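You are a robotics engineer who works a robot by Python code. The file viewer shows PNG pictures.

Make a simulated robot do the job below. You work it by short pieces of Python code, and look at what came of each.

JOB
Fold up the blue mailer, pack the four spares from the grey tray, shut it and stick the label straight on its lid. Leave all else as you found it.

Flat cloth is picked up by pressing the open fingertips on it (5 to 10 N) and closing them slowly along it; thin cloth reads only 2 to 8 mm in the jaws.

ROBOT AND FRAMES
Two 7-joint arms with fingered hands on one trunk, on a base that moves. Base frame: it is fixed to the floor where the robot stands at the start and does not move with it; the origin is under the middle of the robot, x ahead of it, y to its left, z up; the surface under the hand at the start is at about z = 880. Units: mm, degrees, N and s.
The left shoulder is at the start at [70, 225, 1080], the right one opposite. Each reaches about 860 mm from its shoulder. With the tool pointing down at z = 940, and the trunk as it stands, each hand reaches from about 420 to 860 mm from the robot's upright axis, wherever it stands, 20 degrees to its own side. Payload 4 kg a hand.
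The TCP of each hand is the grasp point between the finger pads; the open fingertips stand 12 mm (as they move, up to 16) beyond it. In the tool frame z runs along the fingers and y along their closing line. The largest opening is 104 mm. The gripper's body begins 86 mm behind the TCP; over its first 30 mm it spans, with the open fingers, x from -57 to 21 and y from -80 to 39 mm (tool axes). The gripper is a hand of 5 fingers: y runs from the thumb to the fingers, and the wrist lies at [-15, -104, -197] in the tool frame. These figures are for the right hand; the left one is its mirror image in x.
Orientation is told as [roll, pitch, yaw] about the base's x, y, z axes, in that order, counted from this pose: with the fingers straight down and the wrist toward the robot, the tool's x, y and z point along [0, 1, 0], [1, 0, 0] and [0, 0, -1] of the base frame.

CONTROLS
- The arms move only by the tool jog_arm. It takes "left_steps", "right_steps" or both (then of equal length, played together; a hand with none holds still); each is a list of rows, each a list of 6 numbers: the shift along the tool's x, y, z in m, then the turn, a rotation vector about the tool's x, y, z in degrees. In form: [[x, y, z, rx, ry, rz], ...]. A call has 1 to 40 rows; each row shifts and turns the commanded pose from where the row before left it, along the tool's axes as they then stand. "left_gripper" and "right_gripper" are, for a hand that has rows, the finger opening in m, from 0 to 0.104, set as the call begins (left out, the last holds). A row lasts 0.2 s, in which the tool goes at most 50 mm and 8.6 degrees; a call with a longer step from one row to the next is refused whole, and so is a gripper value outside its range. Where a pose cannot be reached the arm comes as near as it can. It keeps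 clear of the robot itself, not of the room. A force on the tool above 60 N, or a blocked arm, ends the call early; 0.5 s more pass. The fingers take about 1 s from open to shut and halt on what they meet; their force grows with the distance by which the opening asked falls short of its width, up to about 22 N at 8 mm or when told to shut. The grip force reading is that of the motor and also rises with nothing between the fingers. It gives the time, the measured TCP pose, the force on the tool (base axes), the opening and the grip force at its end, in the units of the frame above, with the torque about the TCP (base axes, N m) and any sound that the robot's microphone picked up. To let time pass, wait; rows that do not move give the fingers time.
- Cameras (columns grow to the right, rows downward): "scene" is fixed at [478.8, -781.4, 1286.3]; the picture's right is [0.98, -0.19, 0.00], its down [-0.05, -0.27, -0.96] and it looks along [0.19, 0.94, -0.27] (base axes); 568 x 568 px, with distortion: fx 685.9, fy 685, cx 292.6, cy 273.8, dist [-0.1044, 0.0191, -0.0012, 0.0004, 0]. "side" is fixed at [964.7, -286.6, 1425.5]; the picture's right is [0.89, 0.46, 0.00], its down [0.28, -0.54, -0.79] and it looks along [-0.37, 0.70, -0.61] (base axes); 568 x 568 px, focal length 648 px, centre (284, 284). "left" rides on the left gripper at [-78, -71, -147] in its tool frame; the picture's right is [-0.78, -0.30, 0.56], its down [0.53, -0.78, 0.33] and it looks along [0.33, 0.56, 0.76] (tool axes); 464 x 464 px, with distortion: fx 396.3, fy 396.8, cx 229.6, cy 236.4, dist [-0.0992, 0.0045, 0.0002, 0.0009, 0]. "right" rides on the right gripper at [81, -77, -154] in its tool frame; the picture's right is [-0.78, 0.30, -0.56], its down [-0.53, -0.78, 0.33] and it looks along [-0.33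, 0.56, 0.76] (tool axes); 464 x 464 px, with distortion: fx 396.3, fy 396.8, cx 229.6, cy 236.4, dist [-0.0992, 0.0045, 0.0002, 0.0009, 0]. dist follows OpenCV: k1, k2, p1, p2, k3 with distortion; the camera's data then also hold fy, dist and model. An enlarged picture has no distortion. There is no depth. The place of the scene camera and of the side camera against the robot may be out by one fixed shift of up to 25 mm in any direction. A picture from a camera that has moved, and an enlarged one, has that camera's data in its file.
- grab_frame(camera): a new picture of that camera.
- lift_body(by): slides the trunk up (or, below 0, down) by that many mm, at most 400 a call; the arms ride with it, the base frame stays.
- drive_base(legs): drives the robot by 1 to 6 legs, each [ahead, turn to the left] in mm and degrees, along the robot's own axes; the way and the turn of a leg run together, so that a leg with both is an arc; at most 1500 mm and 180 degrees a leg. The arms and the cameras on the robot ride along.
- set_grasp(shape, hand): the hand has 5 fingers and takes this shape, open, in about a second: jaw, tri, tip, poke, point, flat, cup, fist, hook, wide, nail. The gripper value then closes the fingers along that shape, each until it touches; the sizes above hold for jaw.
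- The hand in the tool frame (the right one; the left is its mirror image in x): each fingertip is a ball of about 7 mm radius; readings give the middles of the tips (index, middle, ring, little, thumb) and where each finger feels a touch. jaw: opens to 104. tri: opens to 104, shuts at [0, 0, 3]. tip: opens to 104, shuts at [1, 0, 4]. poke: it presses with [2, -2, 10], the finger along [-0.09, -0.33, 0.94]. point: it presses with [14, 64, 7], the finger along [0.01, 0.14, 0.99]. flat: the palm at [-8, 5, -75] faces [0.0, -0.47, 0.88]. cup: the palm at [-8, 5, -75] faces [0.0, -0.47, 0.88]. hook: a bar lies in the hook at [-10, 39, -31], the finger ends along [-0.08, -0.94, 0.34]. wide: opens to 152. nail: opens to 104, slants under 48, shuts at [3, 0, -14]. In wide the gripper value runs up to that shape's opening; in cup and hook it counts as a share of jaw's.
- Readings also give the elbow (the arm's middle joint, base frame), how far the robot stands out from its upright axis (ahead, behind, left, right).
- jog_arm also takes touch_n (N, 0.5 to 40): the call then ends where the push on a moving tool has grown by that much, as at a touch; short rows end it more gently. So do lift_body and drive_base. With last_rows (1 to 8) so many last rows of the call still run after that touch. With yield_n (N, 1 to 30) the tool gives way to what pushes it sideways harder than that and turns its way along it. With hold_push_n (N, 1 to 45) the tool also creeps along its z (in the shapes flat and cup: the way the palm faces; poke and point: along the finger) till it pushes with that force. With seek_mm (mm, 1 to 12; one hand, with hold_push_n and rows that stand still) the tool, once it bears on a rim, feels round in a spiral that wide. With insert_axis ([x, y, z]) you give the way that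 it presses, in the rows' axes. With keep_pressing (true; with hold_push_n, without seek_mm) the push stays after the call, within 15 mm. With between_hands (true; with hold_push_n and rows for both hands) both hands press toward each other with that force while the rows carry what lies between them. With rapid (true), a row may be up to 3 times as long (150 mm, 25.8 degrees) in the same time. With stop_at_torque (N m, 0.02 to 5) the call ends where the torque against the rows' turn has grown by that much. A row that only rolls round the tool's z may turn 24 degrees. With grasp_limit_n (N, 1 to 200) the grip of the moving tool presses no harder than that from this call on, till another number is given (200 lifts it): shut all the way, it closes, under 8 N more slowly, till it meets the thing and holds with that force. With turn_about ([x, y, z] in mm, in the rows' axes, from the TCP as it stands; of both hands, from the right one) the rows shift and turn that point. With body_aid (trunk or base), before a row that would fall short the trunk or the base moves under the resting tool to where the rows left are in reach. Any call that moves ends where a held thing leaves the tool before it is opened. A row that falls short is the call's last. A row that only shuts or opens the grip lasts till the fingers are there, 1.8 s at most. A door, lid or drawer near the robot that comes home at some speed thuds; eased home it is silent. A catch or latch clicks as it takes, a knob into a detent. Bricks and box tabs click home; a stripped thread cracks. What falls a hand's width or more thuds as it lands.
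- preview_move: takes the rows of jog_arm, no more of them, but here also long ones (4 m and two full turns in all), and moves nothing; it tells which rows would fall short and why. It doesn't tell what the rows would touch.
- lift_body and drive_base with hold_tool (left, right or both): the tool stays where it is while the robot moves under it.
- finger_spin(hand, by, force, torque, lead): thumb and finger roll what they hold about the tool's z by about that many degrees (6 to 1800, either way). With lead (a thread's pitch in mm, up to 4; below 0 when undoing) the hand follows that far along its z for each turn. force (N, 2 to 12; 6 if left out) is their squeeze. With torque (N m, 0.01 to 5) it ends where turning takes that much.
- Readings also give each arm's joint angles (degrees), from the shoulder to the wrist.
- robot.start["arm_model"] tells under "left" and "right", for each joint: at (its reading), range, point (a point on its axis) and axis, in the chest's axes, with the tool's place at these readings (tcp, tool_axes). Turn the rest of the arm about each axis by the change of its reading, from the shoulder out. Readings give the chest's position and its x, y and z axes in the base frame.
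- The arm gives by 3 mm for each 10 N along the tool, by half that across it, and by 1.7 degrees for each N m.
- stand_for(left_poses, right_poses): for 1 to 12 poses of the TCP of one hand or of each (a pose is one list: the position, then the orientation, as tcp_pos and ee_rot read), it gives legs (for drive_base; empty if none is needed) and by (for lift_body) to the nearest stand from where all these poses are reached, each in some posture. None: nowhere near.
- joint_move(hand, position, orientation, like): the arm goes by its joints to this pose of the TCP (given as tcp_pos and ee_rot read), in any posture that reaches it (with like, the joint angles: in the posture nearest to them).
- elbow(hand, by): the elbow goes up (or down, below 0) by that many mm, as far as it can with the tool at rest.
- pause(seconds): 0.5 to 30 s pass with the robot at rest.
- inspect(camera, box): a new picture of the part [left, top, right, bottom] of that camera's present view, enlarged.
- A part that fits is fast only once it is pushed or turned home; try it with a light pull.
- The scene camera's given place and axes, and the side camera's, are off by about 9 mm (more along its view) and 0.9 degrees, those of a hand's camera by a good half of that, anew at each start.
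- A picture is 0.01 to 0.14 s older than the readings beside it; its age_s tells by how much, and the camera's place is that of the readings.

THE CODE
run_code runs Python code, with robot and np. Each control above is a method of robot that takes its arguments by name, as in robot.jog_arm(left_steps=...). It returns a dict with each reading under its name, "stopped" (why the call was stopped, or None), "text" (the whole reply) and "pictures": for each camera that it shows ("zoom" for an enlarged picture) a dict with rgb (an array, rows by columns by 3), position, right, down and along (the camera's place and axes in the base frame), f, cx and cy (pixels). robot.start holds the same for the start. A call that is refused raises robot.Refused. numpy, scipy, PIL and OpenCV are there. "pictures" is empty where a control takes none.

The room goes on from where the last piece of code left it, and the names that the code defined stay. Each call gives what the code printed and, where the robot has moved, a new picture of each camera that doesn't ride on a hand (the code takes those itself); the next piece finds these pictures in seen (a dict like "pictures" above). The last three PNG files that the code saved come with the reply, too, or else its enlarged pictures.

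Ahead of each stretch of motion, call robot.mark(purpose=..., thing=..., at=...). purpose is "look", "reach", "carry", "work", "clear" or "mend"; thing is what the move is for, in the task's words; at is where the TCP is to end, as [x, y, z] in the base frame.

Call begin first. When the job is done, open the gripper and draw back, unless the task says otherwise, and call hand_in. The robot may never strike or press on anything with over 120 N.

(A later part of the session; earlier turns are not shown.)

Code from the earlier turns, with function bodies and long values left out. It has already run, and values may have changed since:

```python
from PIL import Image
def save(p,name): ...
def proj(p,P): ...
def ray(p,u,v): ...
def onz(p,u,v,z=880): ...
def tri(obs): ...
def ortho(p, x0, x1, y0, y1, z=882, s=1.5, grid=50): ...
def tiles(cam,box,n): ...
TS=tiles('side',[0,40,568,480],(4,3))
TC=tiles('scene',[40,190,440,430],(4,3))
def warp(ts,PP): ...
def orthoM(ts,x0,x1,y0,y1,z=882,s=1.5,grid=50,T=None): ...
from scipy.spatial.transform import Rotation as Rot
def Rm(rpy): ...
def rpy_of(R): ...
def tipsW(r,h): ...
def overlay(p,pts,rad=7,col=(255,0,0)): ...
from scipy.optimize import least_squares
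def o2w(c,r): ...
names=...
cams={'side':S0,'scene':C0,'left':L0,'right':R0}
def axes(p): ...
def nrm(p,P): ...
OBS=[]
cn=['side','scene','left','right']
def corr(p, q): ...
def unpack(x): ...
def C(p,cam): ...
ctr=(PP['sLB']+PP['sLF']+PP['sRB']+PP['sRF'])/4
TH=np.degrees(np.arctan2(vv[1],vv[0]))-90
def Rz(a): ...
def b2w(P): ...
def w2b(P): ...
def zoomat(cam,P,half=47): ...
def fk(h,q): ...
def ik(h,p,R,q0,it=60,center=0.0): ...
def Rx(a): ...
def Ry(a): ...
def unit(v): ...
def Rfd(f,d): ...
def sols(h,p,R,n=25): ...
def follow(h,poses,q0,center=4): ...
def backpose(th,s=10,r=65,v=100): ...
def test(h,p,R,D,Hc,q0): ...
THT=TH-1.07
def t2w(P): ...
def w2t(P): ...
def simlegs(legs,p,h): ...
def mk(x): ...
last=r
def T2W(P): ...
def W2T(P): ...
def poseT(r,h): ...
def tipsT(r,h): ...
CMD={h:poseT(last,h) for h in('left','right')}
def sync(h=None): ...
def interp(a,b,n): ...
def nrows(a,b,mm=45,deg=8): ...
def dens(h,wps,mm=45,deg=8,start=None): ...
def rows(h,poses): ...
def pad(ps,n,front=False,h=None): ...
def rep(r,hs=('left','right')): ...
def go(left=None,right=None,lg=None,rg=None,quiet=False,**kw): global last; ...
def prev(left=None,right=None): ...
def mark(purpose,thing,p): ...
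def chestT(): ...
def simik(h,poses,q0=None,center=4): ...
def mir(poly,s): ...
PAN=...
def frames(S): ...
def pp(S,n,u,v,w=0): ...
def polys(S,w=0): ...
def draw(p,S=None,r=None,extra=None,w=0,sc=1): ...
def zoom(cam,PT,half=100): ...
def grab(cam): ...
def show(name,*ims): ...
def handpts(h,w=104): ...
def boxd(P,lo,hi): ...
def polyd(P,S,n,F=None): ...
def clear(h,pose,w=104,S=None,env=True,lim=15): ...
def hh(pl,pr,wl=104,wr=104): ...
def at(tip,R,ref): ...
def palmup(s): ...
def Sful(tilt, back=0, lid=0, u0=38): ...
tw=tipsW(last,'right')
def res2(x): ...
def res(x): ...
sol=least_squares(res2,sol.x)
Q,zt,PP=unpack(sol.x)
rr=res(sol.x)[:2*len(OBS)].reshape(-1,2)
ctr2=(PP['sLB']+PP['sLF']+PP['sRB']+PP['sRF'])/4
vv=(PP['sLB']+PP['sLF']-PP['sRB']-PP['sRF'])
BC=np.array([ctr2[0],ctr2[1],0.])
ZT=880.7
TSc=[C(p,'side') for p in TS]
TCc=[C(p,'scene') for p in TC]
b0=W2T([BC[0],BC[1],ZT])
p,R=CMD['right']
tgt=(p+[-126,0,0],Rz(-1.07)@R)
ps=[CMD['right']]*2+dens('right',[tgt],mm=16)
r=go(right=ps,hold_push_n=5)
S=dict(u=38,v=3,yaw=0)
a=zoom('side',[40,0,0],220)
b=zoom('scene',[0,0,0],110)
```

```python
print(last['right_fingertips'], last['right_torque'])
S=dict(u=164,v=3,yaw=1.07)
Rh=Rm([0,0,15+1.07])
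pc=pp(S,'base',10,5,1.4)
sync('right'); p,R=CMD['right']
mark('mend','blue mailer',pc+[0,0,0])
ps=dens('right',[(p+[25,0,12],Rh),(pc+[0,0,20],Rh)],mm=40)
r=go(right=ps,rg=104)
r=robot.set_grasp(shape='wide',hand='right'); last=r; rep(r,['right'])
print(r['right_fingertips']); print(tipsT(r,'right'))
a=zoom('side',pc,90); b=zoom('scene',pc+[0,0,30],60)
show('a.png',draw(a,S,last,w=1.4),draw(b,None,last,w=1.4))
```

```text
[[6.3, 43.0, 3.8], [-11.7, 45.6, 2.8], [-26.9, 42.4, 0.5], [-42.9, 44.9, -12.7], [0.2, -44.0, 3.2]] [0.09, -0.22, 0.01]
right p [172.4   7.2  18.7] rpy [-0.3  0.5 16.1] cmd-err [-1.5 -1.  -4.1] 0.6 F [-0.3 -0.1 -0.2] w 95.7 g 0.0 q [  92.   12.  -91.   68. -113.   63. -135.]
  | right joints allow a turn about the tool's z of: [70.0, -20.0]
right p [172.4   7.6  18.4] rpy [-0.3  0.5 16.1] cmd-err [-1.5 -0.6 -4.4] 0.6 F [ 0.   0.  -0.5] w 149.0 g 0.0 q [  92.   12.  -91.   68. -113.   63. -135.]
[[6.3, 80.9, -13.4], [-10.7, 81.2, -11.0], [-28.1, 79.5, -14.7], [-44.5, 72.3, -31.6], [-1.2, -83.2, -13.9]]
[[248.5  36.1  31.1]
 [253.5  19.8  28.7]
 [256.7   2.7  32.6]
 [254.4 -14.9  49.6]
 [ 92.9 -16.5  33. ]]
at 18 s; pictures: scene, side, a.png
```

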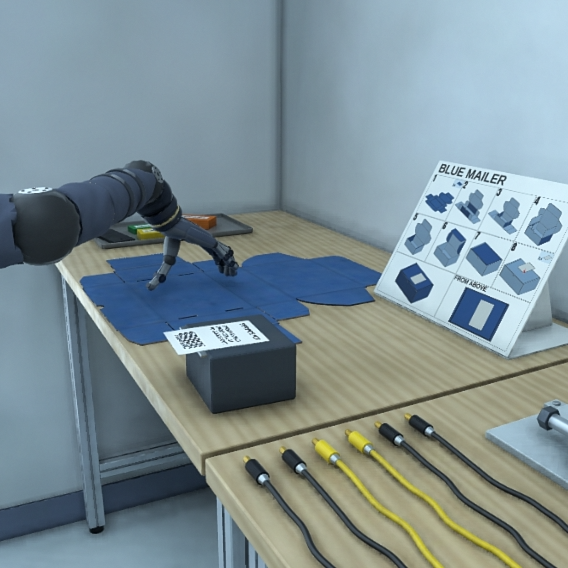

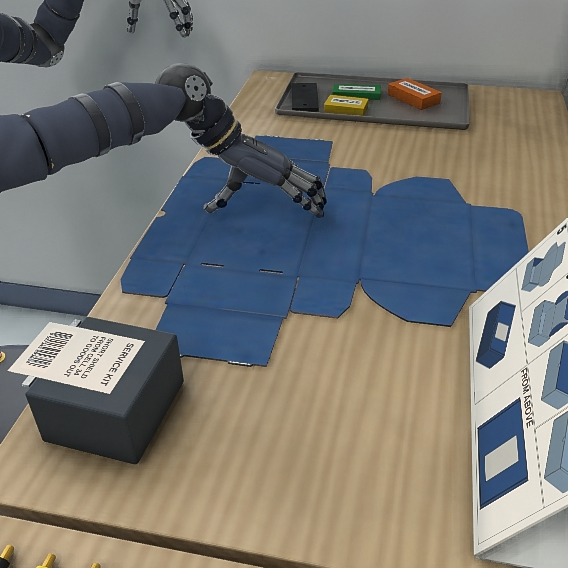

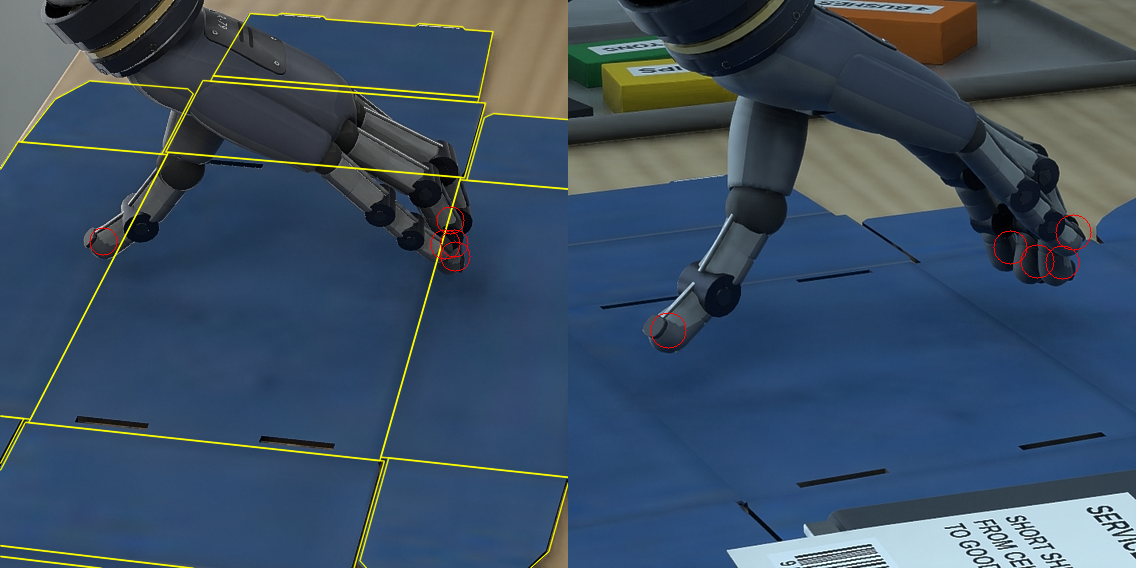

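```python
sync('right'); p,R=CMD['right']
R2=Rx(-4)@Ry(-1.2)@R
ft=np.array(last['right_fingertips']); print(ft@R2.T+p)
mark('work','blue mailer',p+[-126,0,-20])
r=go(right=dens('right',[(p+[0,0,-15],R2,15),(p+[0,0,-25],R2,3)]),touch_n=3)
p,R=CMD['right']
r=go(right=[CMD['right']]*2+dens('right',[(p+[-25,0,0],R)],mm=8),hold_push_n=7)
print(tipsT(r,'right'),r['right_fingertips'])
a=zoom('side',[100,0,0],150); b=zoom('scene',[100,0,0],110)
show('a.png',draw(a,dict(S,u=164-25),last,w=1.4),draw(b,dict(S,u=164-25),last,w=1.4))
```

```text
[[248.2  37.   30.6]
 [253.2  20.7  29.6]
 [256.4   3.8  34.6]
 [253.7 -12.6  52.8]
 [ 92.6 -15.5  33. ]]
STOPPED: stopped in row 5 (right hand): the force on the tool changed by as much as was asked; the commanded pose now lies on the row's line, as far along as the tool got
right p [173.3   8.9  -3.8] rpy [-4.3  0.1 16.4] cmd-err [0.9 1.3 2.8] 0.5 F [-0.5  0.3  1.8] w 151.6 g 0.2 q [  91.   11.  -93.   67. -117.   63. -134.]
  | right_touch: [-, [-6.8, 89.0, -5.9], -, -, -]
  | right joints allow a turn about the tool's z of: [70.0, -20.0]
  | stopped in row 5 (right hand): the force on the tool changed by as much as was asked; the commanded pose now lies on the row's line, as far along as the tool got
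right p [150.4   8.1  -5.6] rpy [-4.3  0.  16.2] cmd-err [ 2.1 -0.8 -1.8] 0.2 F [ 3.5 -1.2  5.9] w 151.7 g 0.0 q [  92.   13.  -94.   75. -119.   65. -128.]
  | right_touch: [[6.0, 82.9, -8.6], [-6.7, 89.0, -8.4], -, -, [0.5, -84.0, -9.7]]
  | right joints allow a turn about the tool's z of: [80.0, -30.0]
[[227.7  37.6   8.9]
 [235.1  21.8   9.2]
 [237.7   4.6  13.6]
 [237.1 -11.8  35.7]
 [ 70.  -14.7   9.5]] [[5.7, 82.5, -15.0], [-11.5, 85.2, -14.0], [-29.1, 82.9, -17.1], [-46.2, 77.7, -37.9], [-0.7, -83.6, -15.1]]
at 22 s; pictures: scene, side, a.png
```

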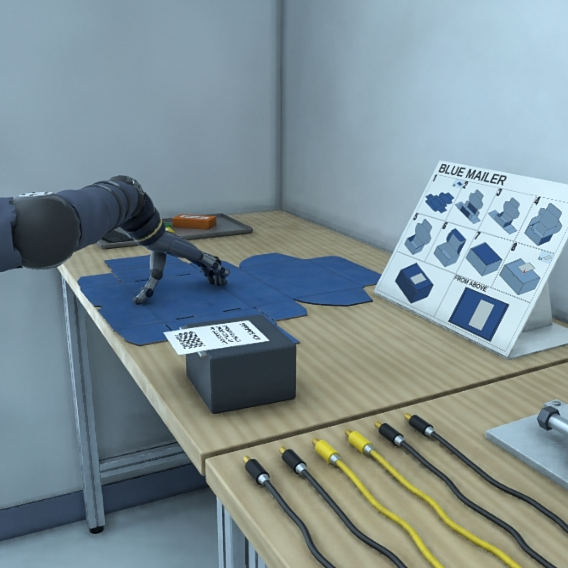

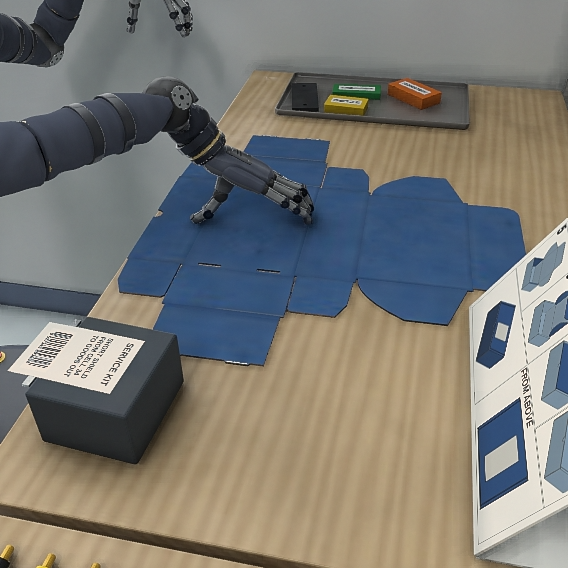

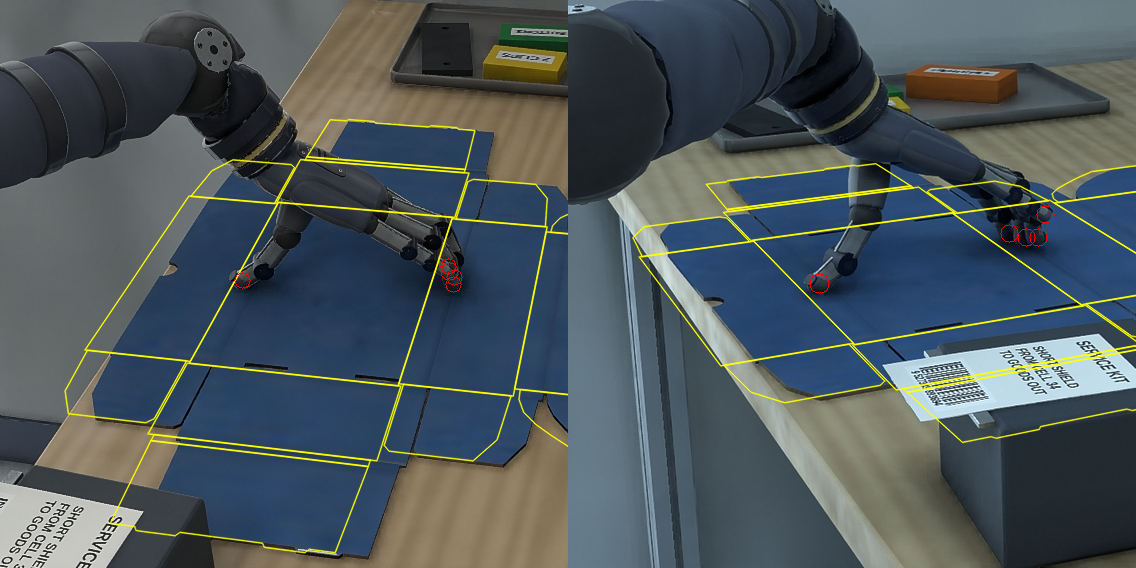

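```python
sync('right'); p,R=CMD['right']; tp=tipsT(last,'right')
def rotabout(pose,pt,axis,deg):
    Rr=Rot.from_rotvec(unit(axis)*np.radians(deg)).as_matrix(); pt=np.asarray(pt,float)
    return (Rr@(pose[0]-pt)+pt,Rr@pose[1])
P1=rotabout(CMD['right'],tp[4],tp[0]-tp[4],-15)
ps=dens('right',[P1,(P1[0]+[-32,0,0],P1[1],8)],deg=5)
r=go(right=ps,hold_push_n=8)
print(tipsT(r,'right'),r['right_fingertips'])
a=zoom('side',[100,0,0],150); b=zoom('scene',[100,0,0],110)
show('a.png',draw(a,dict(S,u=159-32),last,w=1.4),draw(b,dict(S,u=159-32),last,w=1.4))
```

```text
right p [118.7   4.4  -5.4] rpy [-19.5  -0.7  16.4] cmd-err [-0.9 -0.2 -1.2] 0.3 F [ 3.4 -0.9  8.3] w 151.7 g 0.1 q [  96.    9. -101.   82. -125.   76. -123.]
  | right_touch: [[8.3, 86.4, -11.3], [-6.8, 85.6, -6.0], -, -, [1.8, -84.3, -9.6]]
  | right joints allow a turn about the tool's z of: [80.0, -30.0]
[[195.3  39.    8. ]
 [197.7  21.   11.4]
 [204.1   6.8  21.4]
 [201.4  -3.5  46.7]
 [ 36.4 -15.    8.4]] [[6.8, 83.4, -15.5], [-11.2, 80.7, -12.8], [-29.1, 82.9, -17.1], [-46.2, 77.7, -37.9], [-0.6, -84.3, -15.5]]
at 23 s; pictures: scene, side, a.png
```

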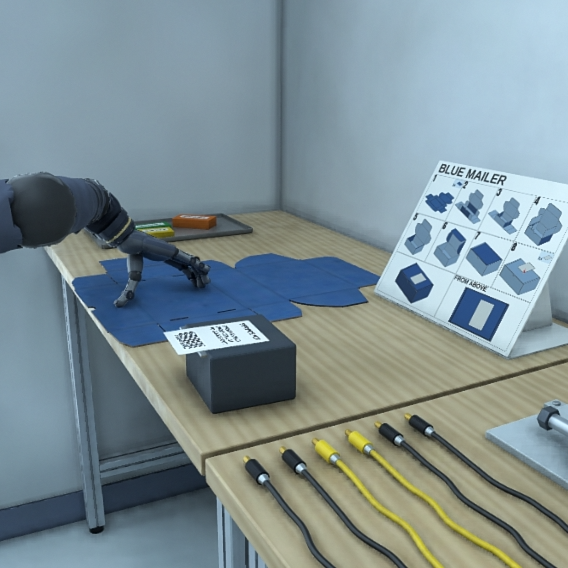

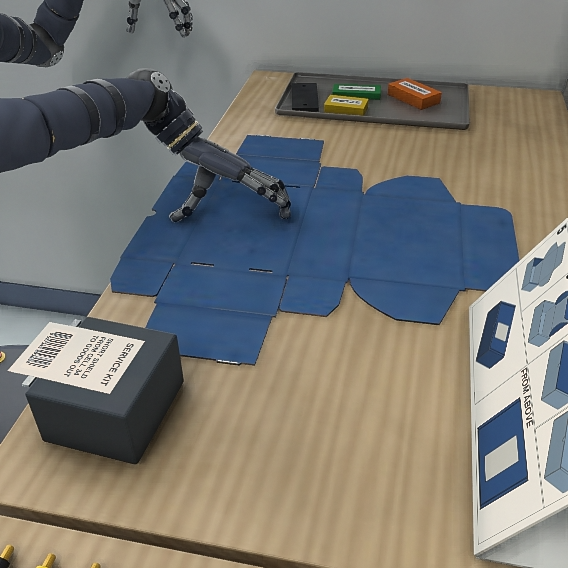

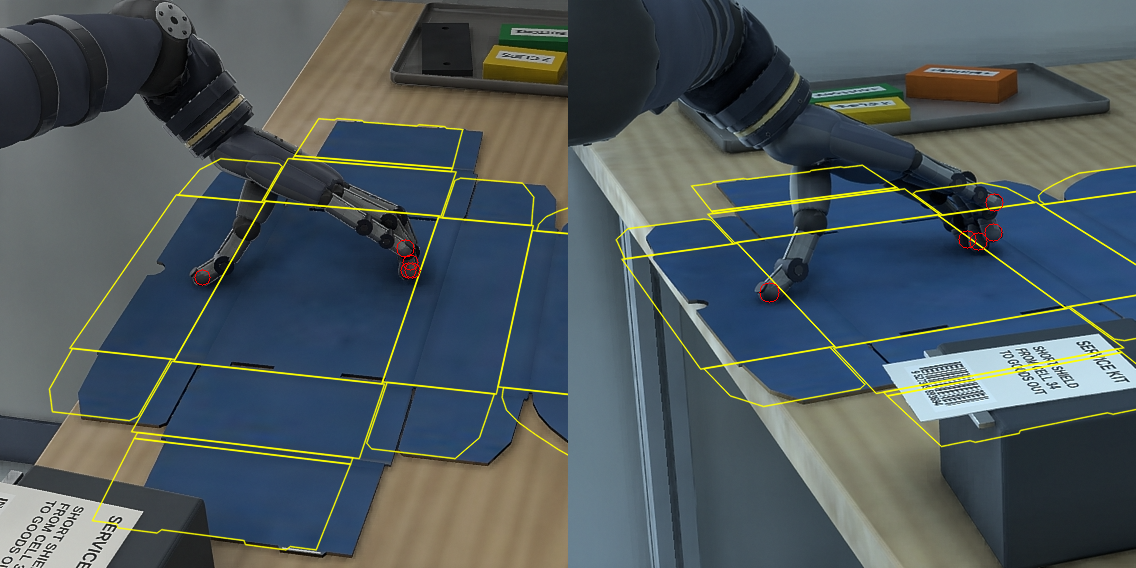

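```python
sync('right'); p,R=CMD['right']; tp=tipsT(last,'right')
P1=rotabout(CMD['right'],tp[4],tp[0]-tp[4],-13)
ps=dens('right',[P1,(P1[0]+[-32,0,0],P1[1],8)],deg=5)
r=go(right=ps,hold_push_n=8)
print(tipsT(r,'right'),r['right_fingertips'])
def topview(ts,u0,u1,v0,v1,h=2.8,s=2,grid=20): return orthoM(ts,u0,u1,v0,v1,z=h,s=s,T=T2W,grid=grid)
a=zoom('side',[100,0,0],150); b=zoom('scene',[100,0,0],110)
show('a.png',draw(a,dict(S,u=147-32),last,w=1.4),draw(b,dict(S,u=147-32),last,w=1.4))
show('b.png',topview([a],-80,300,-300,300))
```

```text
right p [88.6  0.8 -3.3] rpy [-32.2  -1.3  16.6] cmd-err [ 1.  -0.9 -0.1] 0.3 F [ 3.8 -0.8 12.7] w 151.6 g 0.1 q [  99.    4. -106.   87. -128.   86. -120.]
  | right_touch: [[9.2, 88.3, -9.7], -, -, -, [3.0, -83.1, -9.8]]
  | right joints allow a turn about the tool's z of: [70.0, -40.0]
[[164.4  37.    7.1]
 [168.2  22.6  15.9]
 [171.8   9.4  28.5]
 [167.2   4.5  55.1]
 [  6.7 -15.    7.8]] [[6.5, 83.1, -14.2], [-10.8, 82.9, -13.7], [-29.1, 82.9, -17.1], [-46.2, 77.7, -37.9], [0.0, -82.8, -15.4]]
at 25 s; pictures: scene, side, a.png, b.png
```

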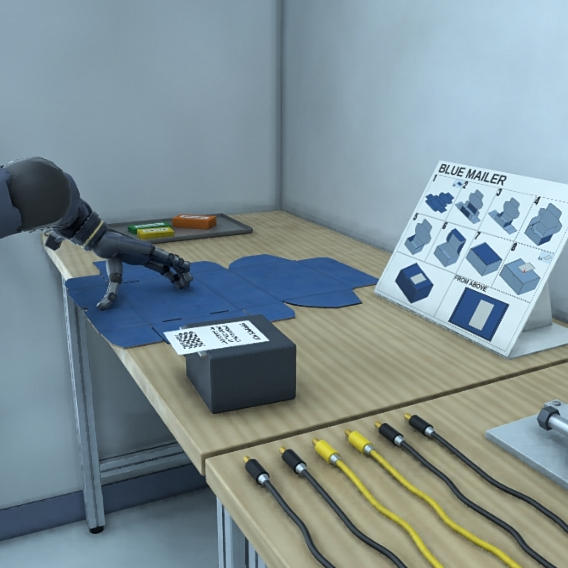

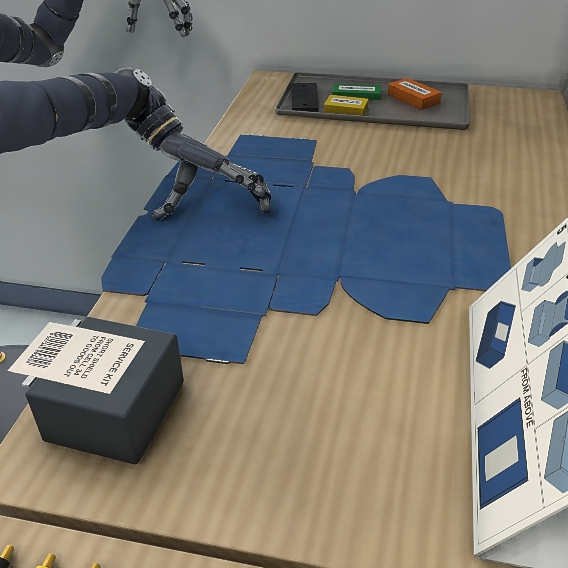

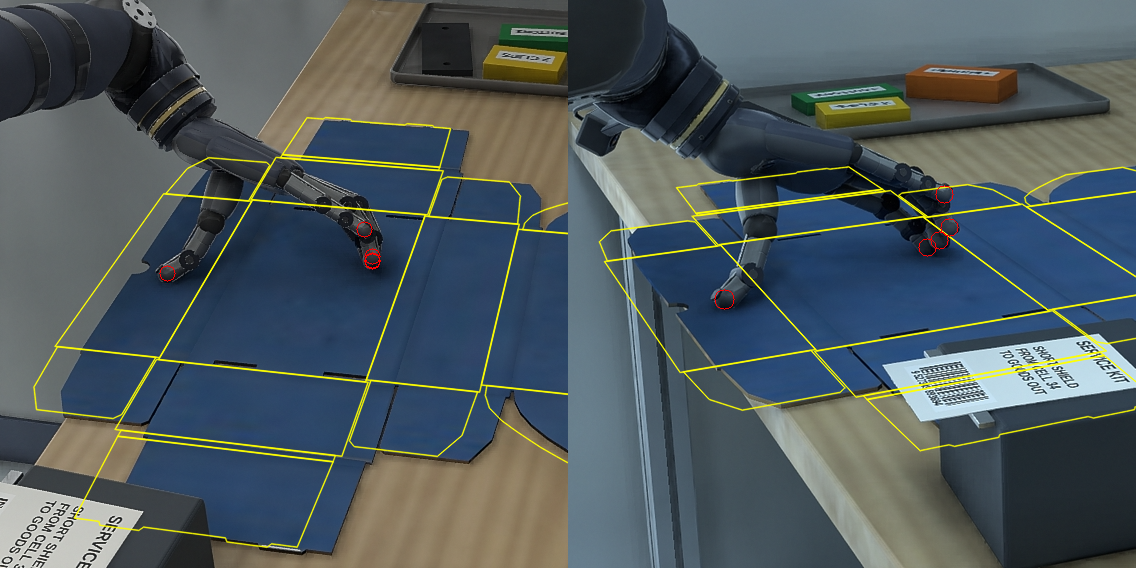

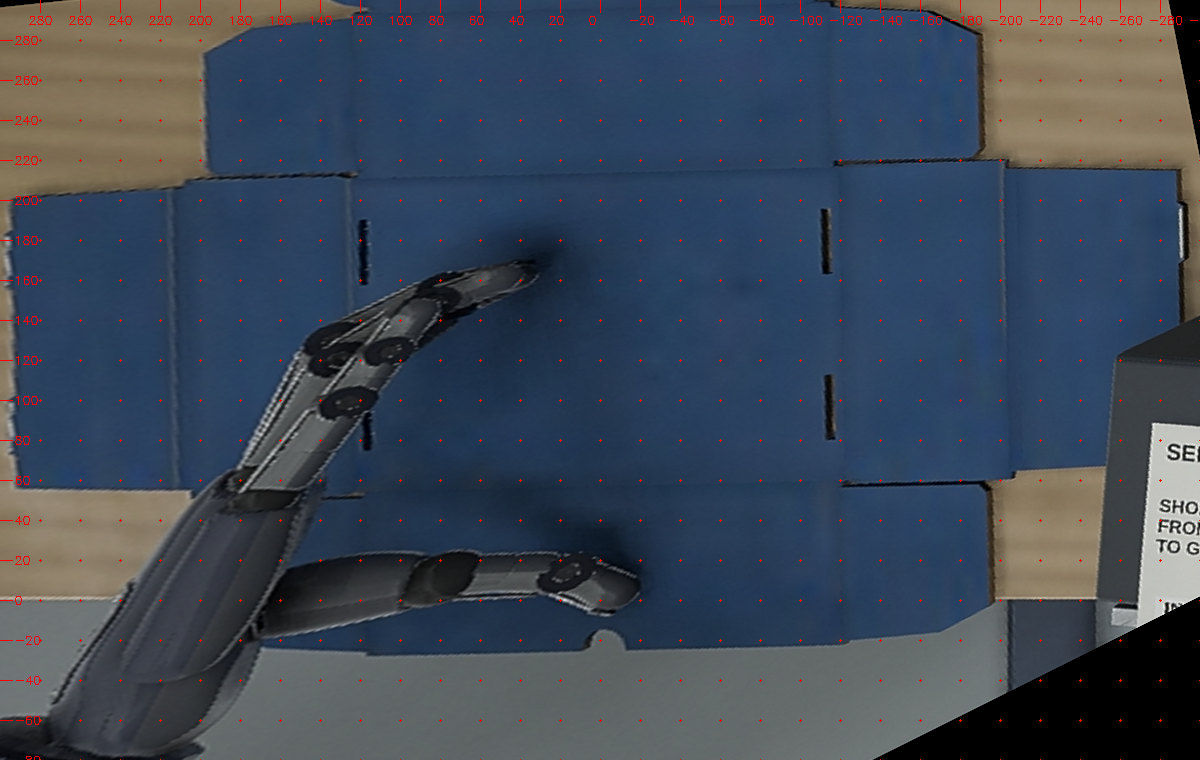

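```python
sync('right'); p,R=CMD['right']
S=dict(u=136,v=3.5,yaw=1.4)
Rp=Rm([0,-75,30])
P3=(np.array([-16,-24,1.4]),Rp)
W=[(p+[-15,0,35],R),(np.array([-15,-30,62]),Rm([-10,-28,24])),(np.array([-62,-50,22]),Rm([0,-60,30])),(np.array([-50,-44,4]),Rp),(P3[0],Rp,18)]
ps=dens('right',W); print(len(ps))
for x in ps: print(x[0].round(),clear('right',x,w=55,S=S,lim=12))
P4=(P3[0]+[-98,0,0],Rz(-1.4)@Rp)
ps2=dens('right',[P4],start=P3,mm=20)
o=simik('right',ps+ps2); prev(right=ps+ps2)
```

```text
16
[74.  1. 32.] {}
[56. -5. 38.] {}
[ 38. -12.  44.] {}
[ 20. -18.  50.] {}
[  3. -24.  56.] {}
[-15. -30.  62.] {}
[-24. -34.  54.] {}
[-34. -38.  46.] {}
[-43. -42.  38.] {}
[-53. -46.  30.] {}
[-62. -50.  22.] {}
[-56. -47.  13.] {}
[-50. -44.   4.] {}
[-39. -37.   3.] {}
[-27. -31.   2.] {}
[-16. -24.   1.] {}
right ik maxerr 143.1 min margin 0 end q [ 124.  -22. -147.  143. -164.  115.  -11.] min elbow h 279
right hand would fall short: row 7, 8, 9, 10, 11, 12, 13, 14, 15, 16 (row 7: joint 5 at its end (1 is at the shoulder); short by 3.0 mm and 2.0 degrees; another posture of the arm reaches the last pose; with body_aid the robot looks for a place from which the rows are in reach)
right fingertips at the last pose, as now bent (base frame): [[284.0, 330.0, 962.0], [296.0, 318.0, 962.0], [306.0, 304.0, 963.0], [303.0, 276.0, 964.0], [255.0, 293.0, 803.0]]
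at 25 s; pictures: scene, side
```

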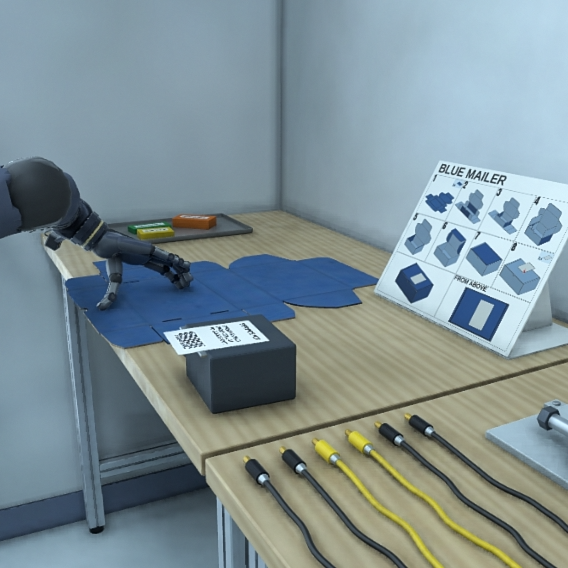

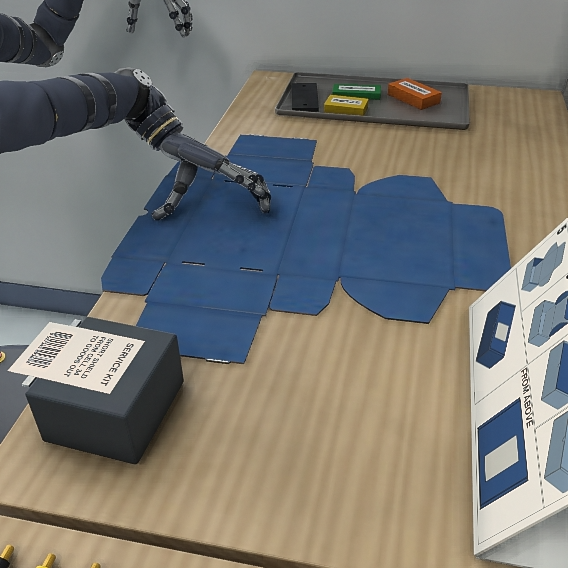

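```python
def solsT(h,pose,n=20):
    c,Rc=chestT(); return [(q,m,Rc@el+c) for q,m,el in sols(h,Rc.T@(pose[0]-c),Rc.T@pose[1],n)]
def jpath(h,q1,w=104,S=None,q0=None,n=9,lim=25):
    q0=np.array(last[h+'_joint angles']) if q0 is None else q0; c,Rc=chestT()
    for t in np.linspace(0,1,n):
        p,R,P,A=fk(h,q0*(1-t)+q1*t); x=(Rc@p+c,Rc@R); print('   ',x[0].round(),'elb',(Rc@P[3]+c).round(),clear(h,x,w=w,S=S,lim=lim))
Rp=Rm([0,-70,35]); P3=(np.array([-16,-24,1.4]),Rp); Ppre=(np.array([-62,-55,12]),Rp); P4=(P3[0]+[-98,0,0],Rz(-1.4)@Rp)
PH=(np.array([7,0,20]),Rm([0,0,15]))
seq=dens('right',[P3,P4,(P4[0]+[-35,-20,0],Rp),(np.array([-120,-40,70]),Rm([0,-40,25])),(PH[0]+[-20,0,30],PH[1]),PH],start=Ppre)
for q,m,el in solsT('right',Ppre,30):
    print(q.round(),round(m),el.round()); o=simik('right',seq,q0=q)
```

```text
[  52.   56. -100.  131.  104.   57.  -59.] 13 [-285. -486.   74.]
right ik maxerr 84.0 min margin 0 end q [  35.  -20.  -24.  110.  164.  113. -172.] min elbow h -114
[-18.   2.  -8. 131.  82. -27. -73.] 13 [-526. -232. -120.]
right ik maxerr 84.0 min margin 0 end q [  35.  -20.  -24.  110.  164.  113. -172.] min elbow h -129
[-10.  29. -25. 131. 113.   3. -92.] 13 [-475. -376.  -92.]
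right ik maxerr 82.2 min margin 0 end q [ 74.  22. -69. 110.  47. -93.  62.] min elbow h -107
[-11.  25. -22. 131.  36.  -2. -17.] 13 [-485. -359.  -99.]
right ik maxerr 82.2 min margin 0 end q [ 74.  22. -69. 110.  47. -93.  62.] min elbow h -115
[-11.  26. -23. 131.   2.  -1.  18.] 13 [-483. -363.  -98.]
right ik maxerr 82.2 min margin 0 end q [ 74.  22. -69. 110.  47. -93.  62.] min elbow h -112
[  53.   55. -101.  131.  -76.  -57.  121.] 13 [-283. -486.   75.]
right ik maxerr 82.2 min margin 0 end q [ 103.   24. -102.  110.   63.  -69.   79.] min elbow h 19
[ -6.  34. -30. 131. -80. -10. 104.] 13 [-457. -402.  -79.]
right ik maxerr 82.2 min margin 0 end q [ 75.  22. -70. 110.  47. -92.  63.] min elbow h -119
[-18.   2.  -8. 131. -98.  26. 107.] 13 [-526. -233. -120.]
right ik maxerr 82.2 min margin 0 end q [ 75.  22. -70. 110.  47. -92.  63.] min elbow h -129
at 25 s; pictures: none, as the robot has not moved
```

```python
sync(); p,R=CMD['right']
Rp=Rm([0,-70,-35]); P3=(np.array([-16,30,1.4]),Rp); Ppre=(np.array([-58,60,8]),Rp); P4=(P3[0]+[-98,0,0],Rz(-1.4)@Rp)
pl=dens('left',[(np.array([-110,250,50]),Rm([0,-50,-20])),Ppre,(P3[0],Rp,20)])
pr=dens('right',[(p+[0,0,30],R),(np.array([85,-5,55]),Rm([0,0,15]))])
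print(len(pl),len(pr))
for i,x in enumerate(pl): print(x[0].round(),clear('left',x,w=55,S=S,lim=12),hh(x,pad(pr,len(pl))[i],55,100))
p2=dens('left',[P4],start=P3,mm=20)
o=simik('left',pl+p2); prev(left=pl+p2,right=pr)
```

```text
15 6
[-163.  470.  109.] {} (318, 'ix0', 'cam0')
[-154.  433.   99.] {} (292, 'ix0', 'cam0')
[-146.  396.   89.] {} (270, 'ix0', 'cam0')
[-137.  360.   79.] {} (253, 'ix0', 'cam0')
[-128.  323.   70.] {} (241, 'ix0', 'cam0')
[-119.  287.   60.] {} (234, 'ix1', 'cam0')
[-110.  250.   50.] {} (207, 'ix2', 'cam0')
[-100.  212.   42.] {} (179, 'mi0', 'cam0')
[-89. 174.  33.] {} (154, 'mi0', 'cam0')
[-79. 136.  25.] {} (134, 'mi0', 'cam0')
[-68.  98.  16.] {} (120, 'ix2', 'th2')
[-58.  60.   8.] {} (89, 'ix2', 'th2')
[-44.  50.   6.] {} (72, 'ix2', 'th2')
[-30.  40.   4.] {} (56, 'ix2', 'th2')
[-16.  30.   1.] {} (41, 'ix2', 'th2')
left ik maxerr 34.5 min margin 0 end q [-19.  25. -27. 135.  55.   3. -43.] min elbow h -114
left hand would fall short: row 4, 5, 6, 7, 8, 9, 10, 11, 12, 17, 18, 19, 20 (row 4: joint 4 at its end (1 is at the shoulder); short by 9.0 mm and 2.0 degrees; another posture of the arm reaches the last pose; with body_aid the robot looks for a place from which the rows are in reach)
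left fingertips at the last pose, as now bent (base frame): [[288.0, 358.0, 935.0], [295.0, 373.0, 936.0], [298.0, 390.0, 938.0], [285.0, 411.0, 942.0], [252.0, 378.0, 825.0]]
right fingertips at the last pose, as now bent (base frame): [[536.0, 442.0, 942.0], [545.0, 427.0, 942.0], [554.0, 412.0, 945.0], [559.0, 395.0, 966.0], [397.0, 351.0, 945.0]]
at 25 s; pictures: scene, side
```

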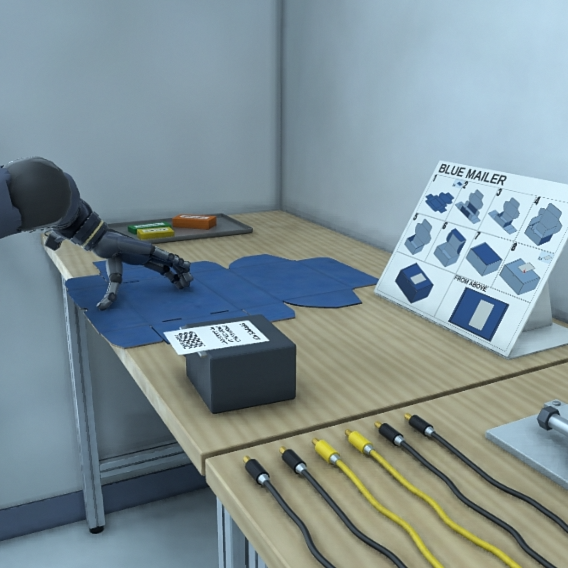

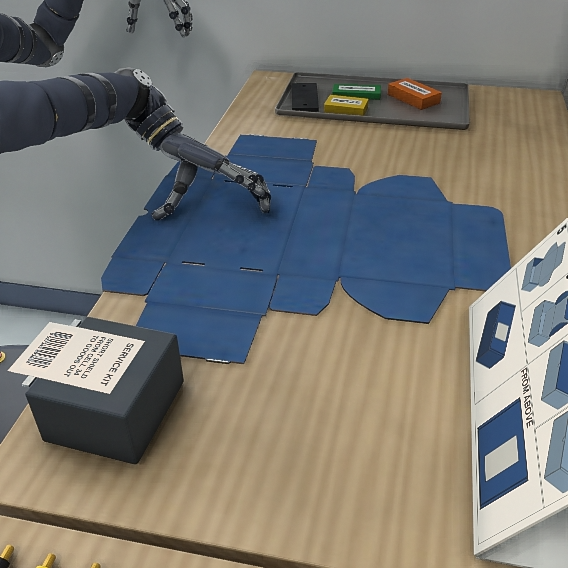

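```python
def pq(left=None,right=None):
    a={}
    if left is not None and right is not None:
        n=max(len(left),len(right)); left=pad(left,n); right=pad(right,n)
    if left is not None: a['left_steps']=rows('left',left)
    if right is not None: a['right_steps']=rows('right',right)
    r=robot.preview_move(**a); return ' / '.join(l[:230] for l in r['text'].split('\n') if 'fingertips at' not in l)
def wrist(h,x): return x[0]+x[1]@np.array([15 if h=='left' else -15,-104,-197])
def shd(h,x):
    c,Rc=chestT(); return round(np.linalg.norm(wrist(h,x)-(c+Rc@[70,225 if h=='left' else -225,0])))
for pit,yaw in ((-70,-35),(-80,-35),(-80,-45),(-70,-48)):
    Rp=Rm([0,pit,yaw]); d=Rp[:,2]*[1,1,0]
    P3=(np.array([-16,30,1.4]),Rp); Ppre=(P3[0]-45*d+[0,0,4],Rp); P4=(P3[0]+[-98,0,0],Rz(-1.4)@Rp)
    pl=dens('left',[(np.array([-70,330,70]),Rm([0,-25,-25])),(np.array([-62,170,15]),Rm([0,pit+12,yaw])),Ppre,(P3[0],Rp,20)])
    p2=dens('left',[P4],start=P3,mm=20)
    print(pit,yaw,len(pl),[shd('left',x) for x in pl+p2]); print([clear('left',x,w=55,S=S,lim=10) for x in pl if clear('left',x,w=55,S=S,lim=10)])
    o=simik('left',pl+p2); print(pq(left=pl+p2,right=pr))
```

```text
-70 -35 16 [338, 320, 306, 296, 292, 275, 264, 261, 267, 281, 286, 298, 316, 326, 337, 347, 333, 320, 308, 296, 284]
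[]
left ik maxerr 0.0 min margin 5 end q [-19.  26. -28. 135.  63.   3. -51.] min elbow h -116
every row is in reach
-80 -35 17 [338, 320, 306, 296, 292, 277, 268, 266, 272, 285, 306, 314, 328, 348, 358, 368, 379, 366, 354, 342, 331, 320]
[]
left ik maxerr 0.0 min margin 6 end q [ -29.   -4.   -9.  127.  117.  -34. -115.] min elbow h -127
every row is in reach
-80 -45 17 [338, 320, 306, 296, 292, 283, 280, 284, 294, 311, 333, 339, 351, 367, 376, 385, 394, 380, 367, 355, 343, 331]
[]
left ik maxerr 0.0 min margin 9 end q [ -23.   -0.   -6.  125.  115.  -42. -103.] min elbow h -130
every row is in reach
-70 -48 17 [338, 320, 306, 296, 292, 285, 283, 285, 292, 304, 320, 323, 332, 346, 354, 362, 371, 356, 342, 328, 315, 303]
[]
left ik maxerr 0.0 min margin 9 end q [-20.  11.  -9. 131.  99. -33. -81.] min elbow h -127
every row is in reach
at 25 s; pictures: scene, side
```

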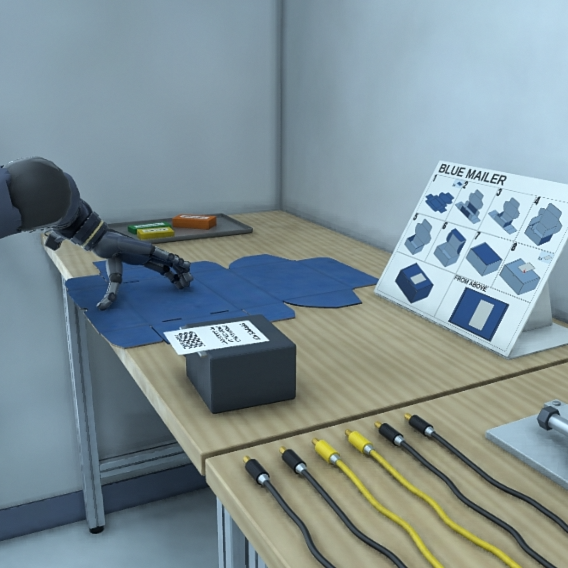

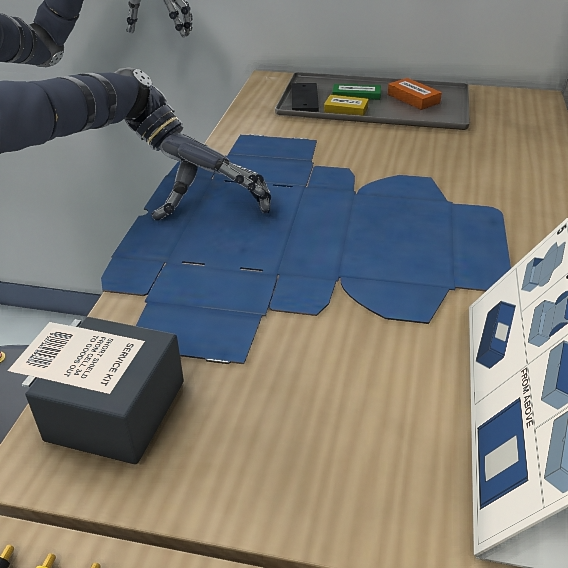

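```python
Rp=Rm([0,-80,-38]); d=Rp[:,2]*[1,1,0]
P3=(np.array([-17,32,1.4]),Rp); Ppre=(P3[0]-45*d+[0,0,4],Rp)
pl=dens('left',[(np.array([-70,330,70]),Rm([0,-25,-25])),(np.array([-62,170,15]),Rm([0,-68,-38])),Ppre,(P3[0],Rp,20)])
mark('reach','blue mailer',P3[0])
r=go(left=pl,right=pr,lg=45,rg=70)
sync()
print(tipsT(r,'left'),r['left_fingertips'],r['right_fingertips'])
a=zoom('side',P3[0],60); b=zoom('scene',P3[0],50); 
show('a.png',draw(a,None,last,w=1.4),draw(b,None,last,w=1.4),draw(grab('left'),S,last,w=1.4))
```

```text
left p [-15.9  32.2   0.7] rpy [  0.7 -79.7 -38.5] cmd-err [ 1.1  0.2 -0.7] 0.4 F [ 0.2  0.3 -0.6] w 45.0 g 0.0 q [  -9.    4.  -12.  115.  122.  -26. -111.]
right p [84.3 -4.9 47.6] rpy [-0.3  0.8 14.9] cmd-err [-0.7  0.1 -7.4] 0.9 F [ 0.4 -0.1  0.1] w 68.6 g 0.1 q [  97.   22.  -90.   93. -115.   72. -119.]
  | left joints allow a turn about the tool's z of: [300.0, -50.0]
  | right joints allow a turn about the tool's z of: [110.0, -30.0]
[[-12.3  21.8  29.2]
 [ -1.9  35.   30.4]
 [  5.4  50.   30.3]
 [  5.1  70.2  33.8]
 [-17.5  33.5 -29.8]] [[-6.0, 29.7, 4.0], [10.8, 30.9, 3.9], [27.2, 30.1, 0.5], [42.9, 31.3, -12.5], [-0.1, -30.4, 3.4]] [[5.8, 42.3, 4.0], [-11.2, 41.8, 4.0], [-26.9, 43.3, 0.3], [-41.6, 42.0, -12.7], [0.7, -43.1, 2.9]]
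at 29 s; pictures: scene, side, a.png
```

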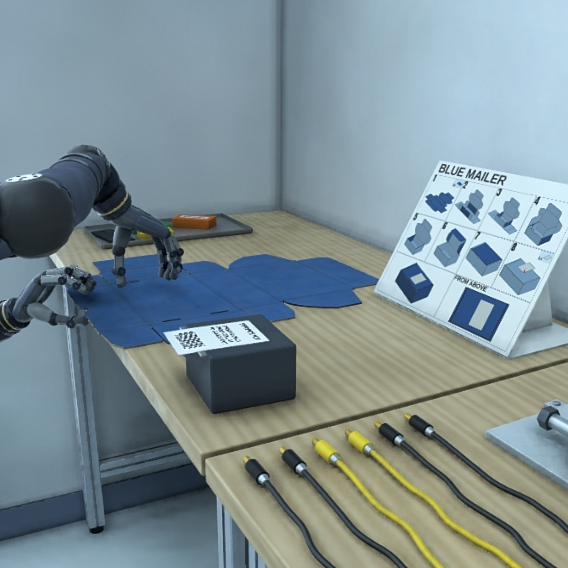

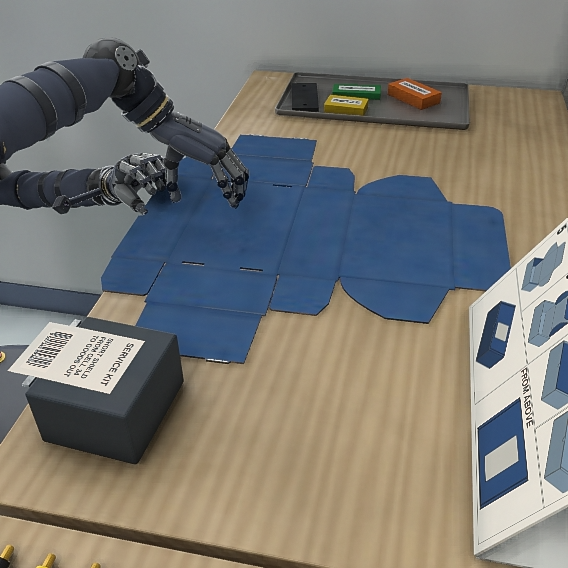

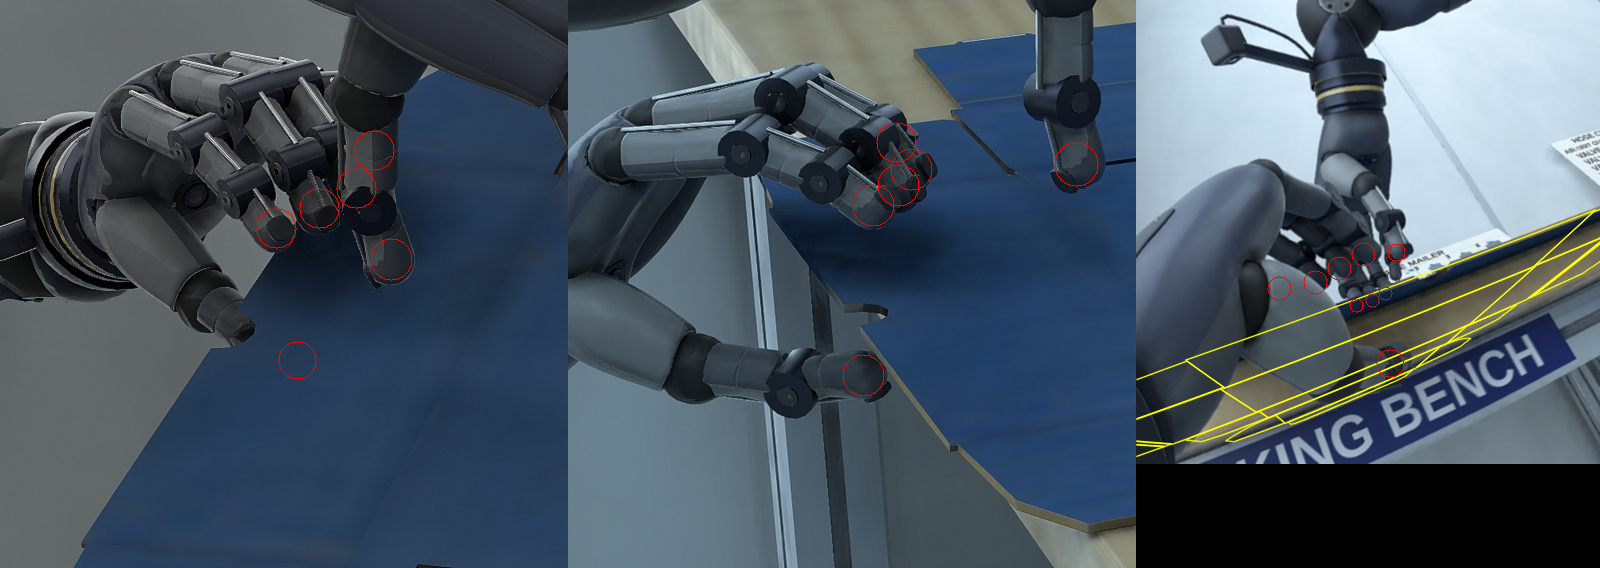

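```python
p,R=CMD['left']
P4=(p+[-98,0,1],Rz(-1.4)@R)
mark('work','blue mailer',P4[0])
r=go(left=[(p+[0,0,1],R)],lg=0,grasp_limit_n=14)
print(tipsT(r,'left'))
r=go(left=dens('left',[P4],mm=16))
S=dict(u=38,v=3,yaw=0)
a=zoom('side',[40,0,0],200); b=zoom('scene',[0,0,0],110)
show('a.png',draw(a,S,last,w=1.4),draw(b,S,last,w=1.4))
show('b.png',topview([a],-130,300,-310,310))
```

```text
left p [-17.   30.8   2.1] rpy [  0.9 -79.7 -38.6] cmd-err [-1.1 -1.4  0.4] 0.1 F [-0.9  0.5 -0.2] w 36.1 g 0.0 q [  -9.    4.  -12.  115.  122.  -26. -111.]
  | left joints allow a turn about the tool's z of: [300.0, -50.0]
[[-14.4  21.2  24.8]
 [ -3.8  34.1  25.1]
 [  2.9  49.3  25.9]
 [  4.3  68.4  30.2]
 [-18.   31.8 -23. ]]
left p [-115.5   33.8    3. ] rpy [  1.6 -80.  -40.6] cmd-err [-1.6  1.6  1.3] 0.4 F [-0.3 -0.4  0. ] w 0.0 g 13.8 q [ -26.    6.  -12.  128.  127.  -29. -119.]
  | left joints allow a turn about the tool's z of: [140.0, -40.0]
at 32 s; pictures: scene, side, a.png, b.png
```

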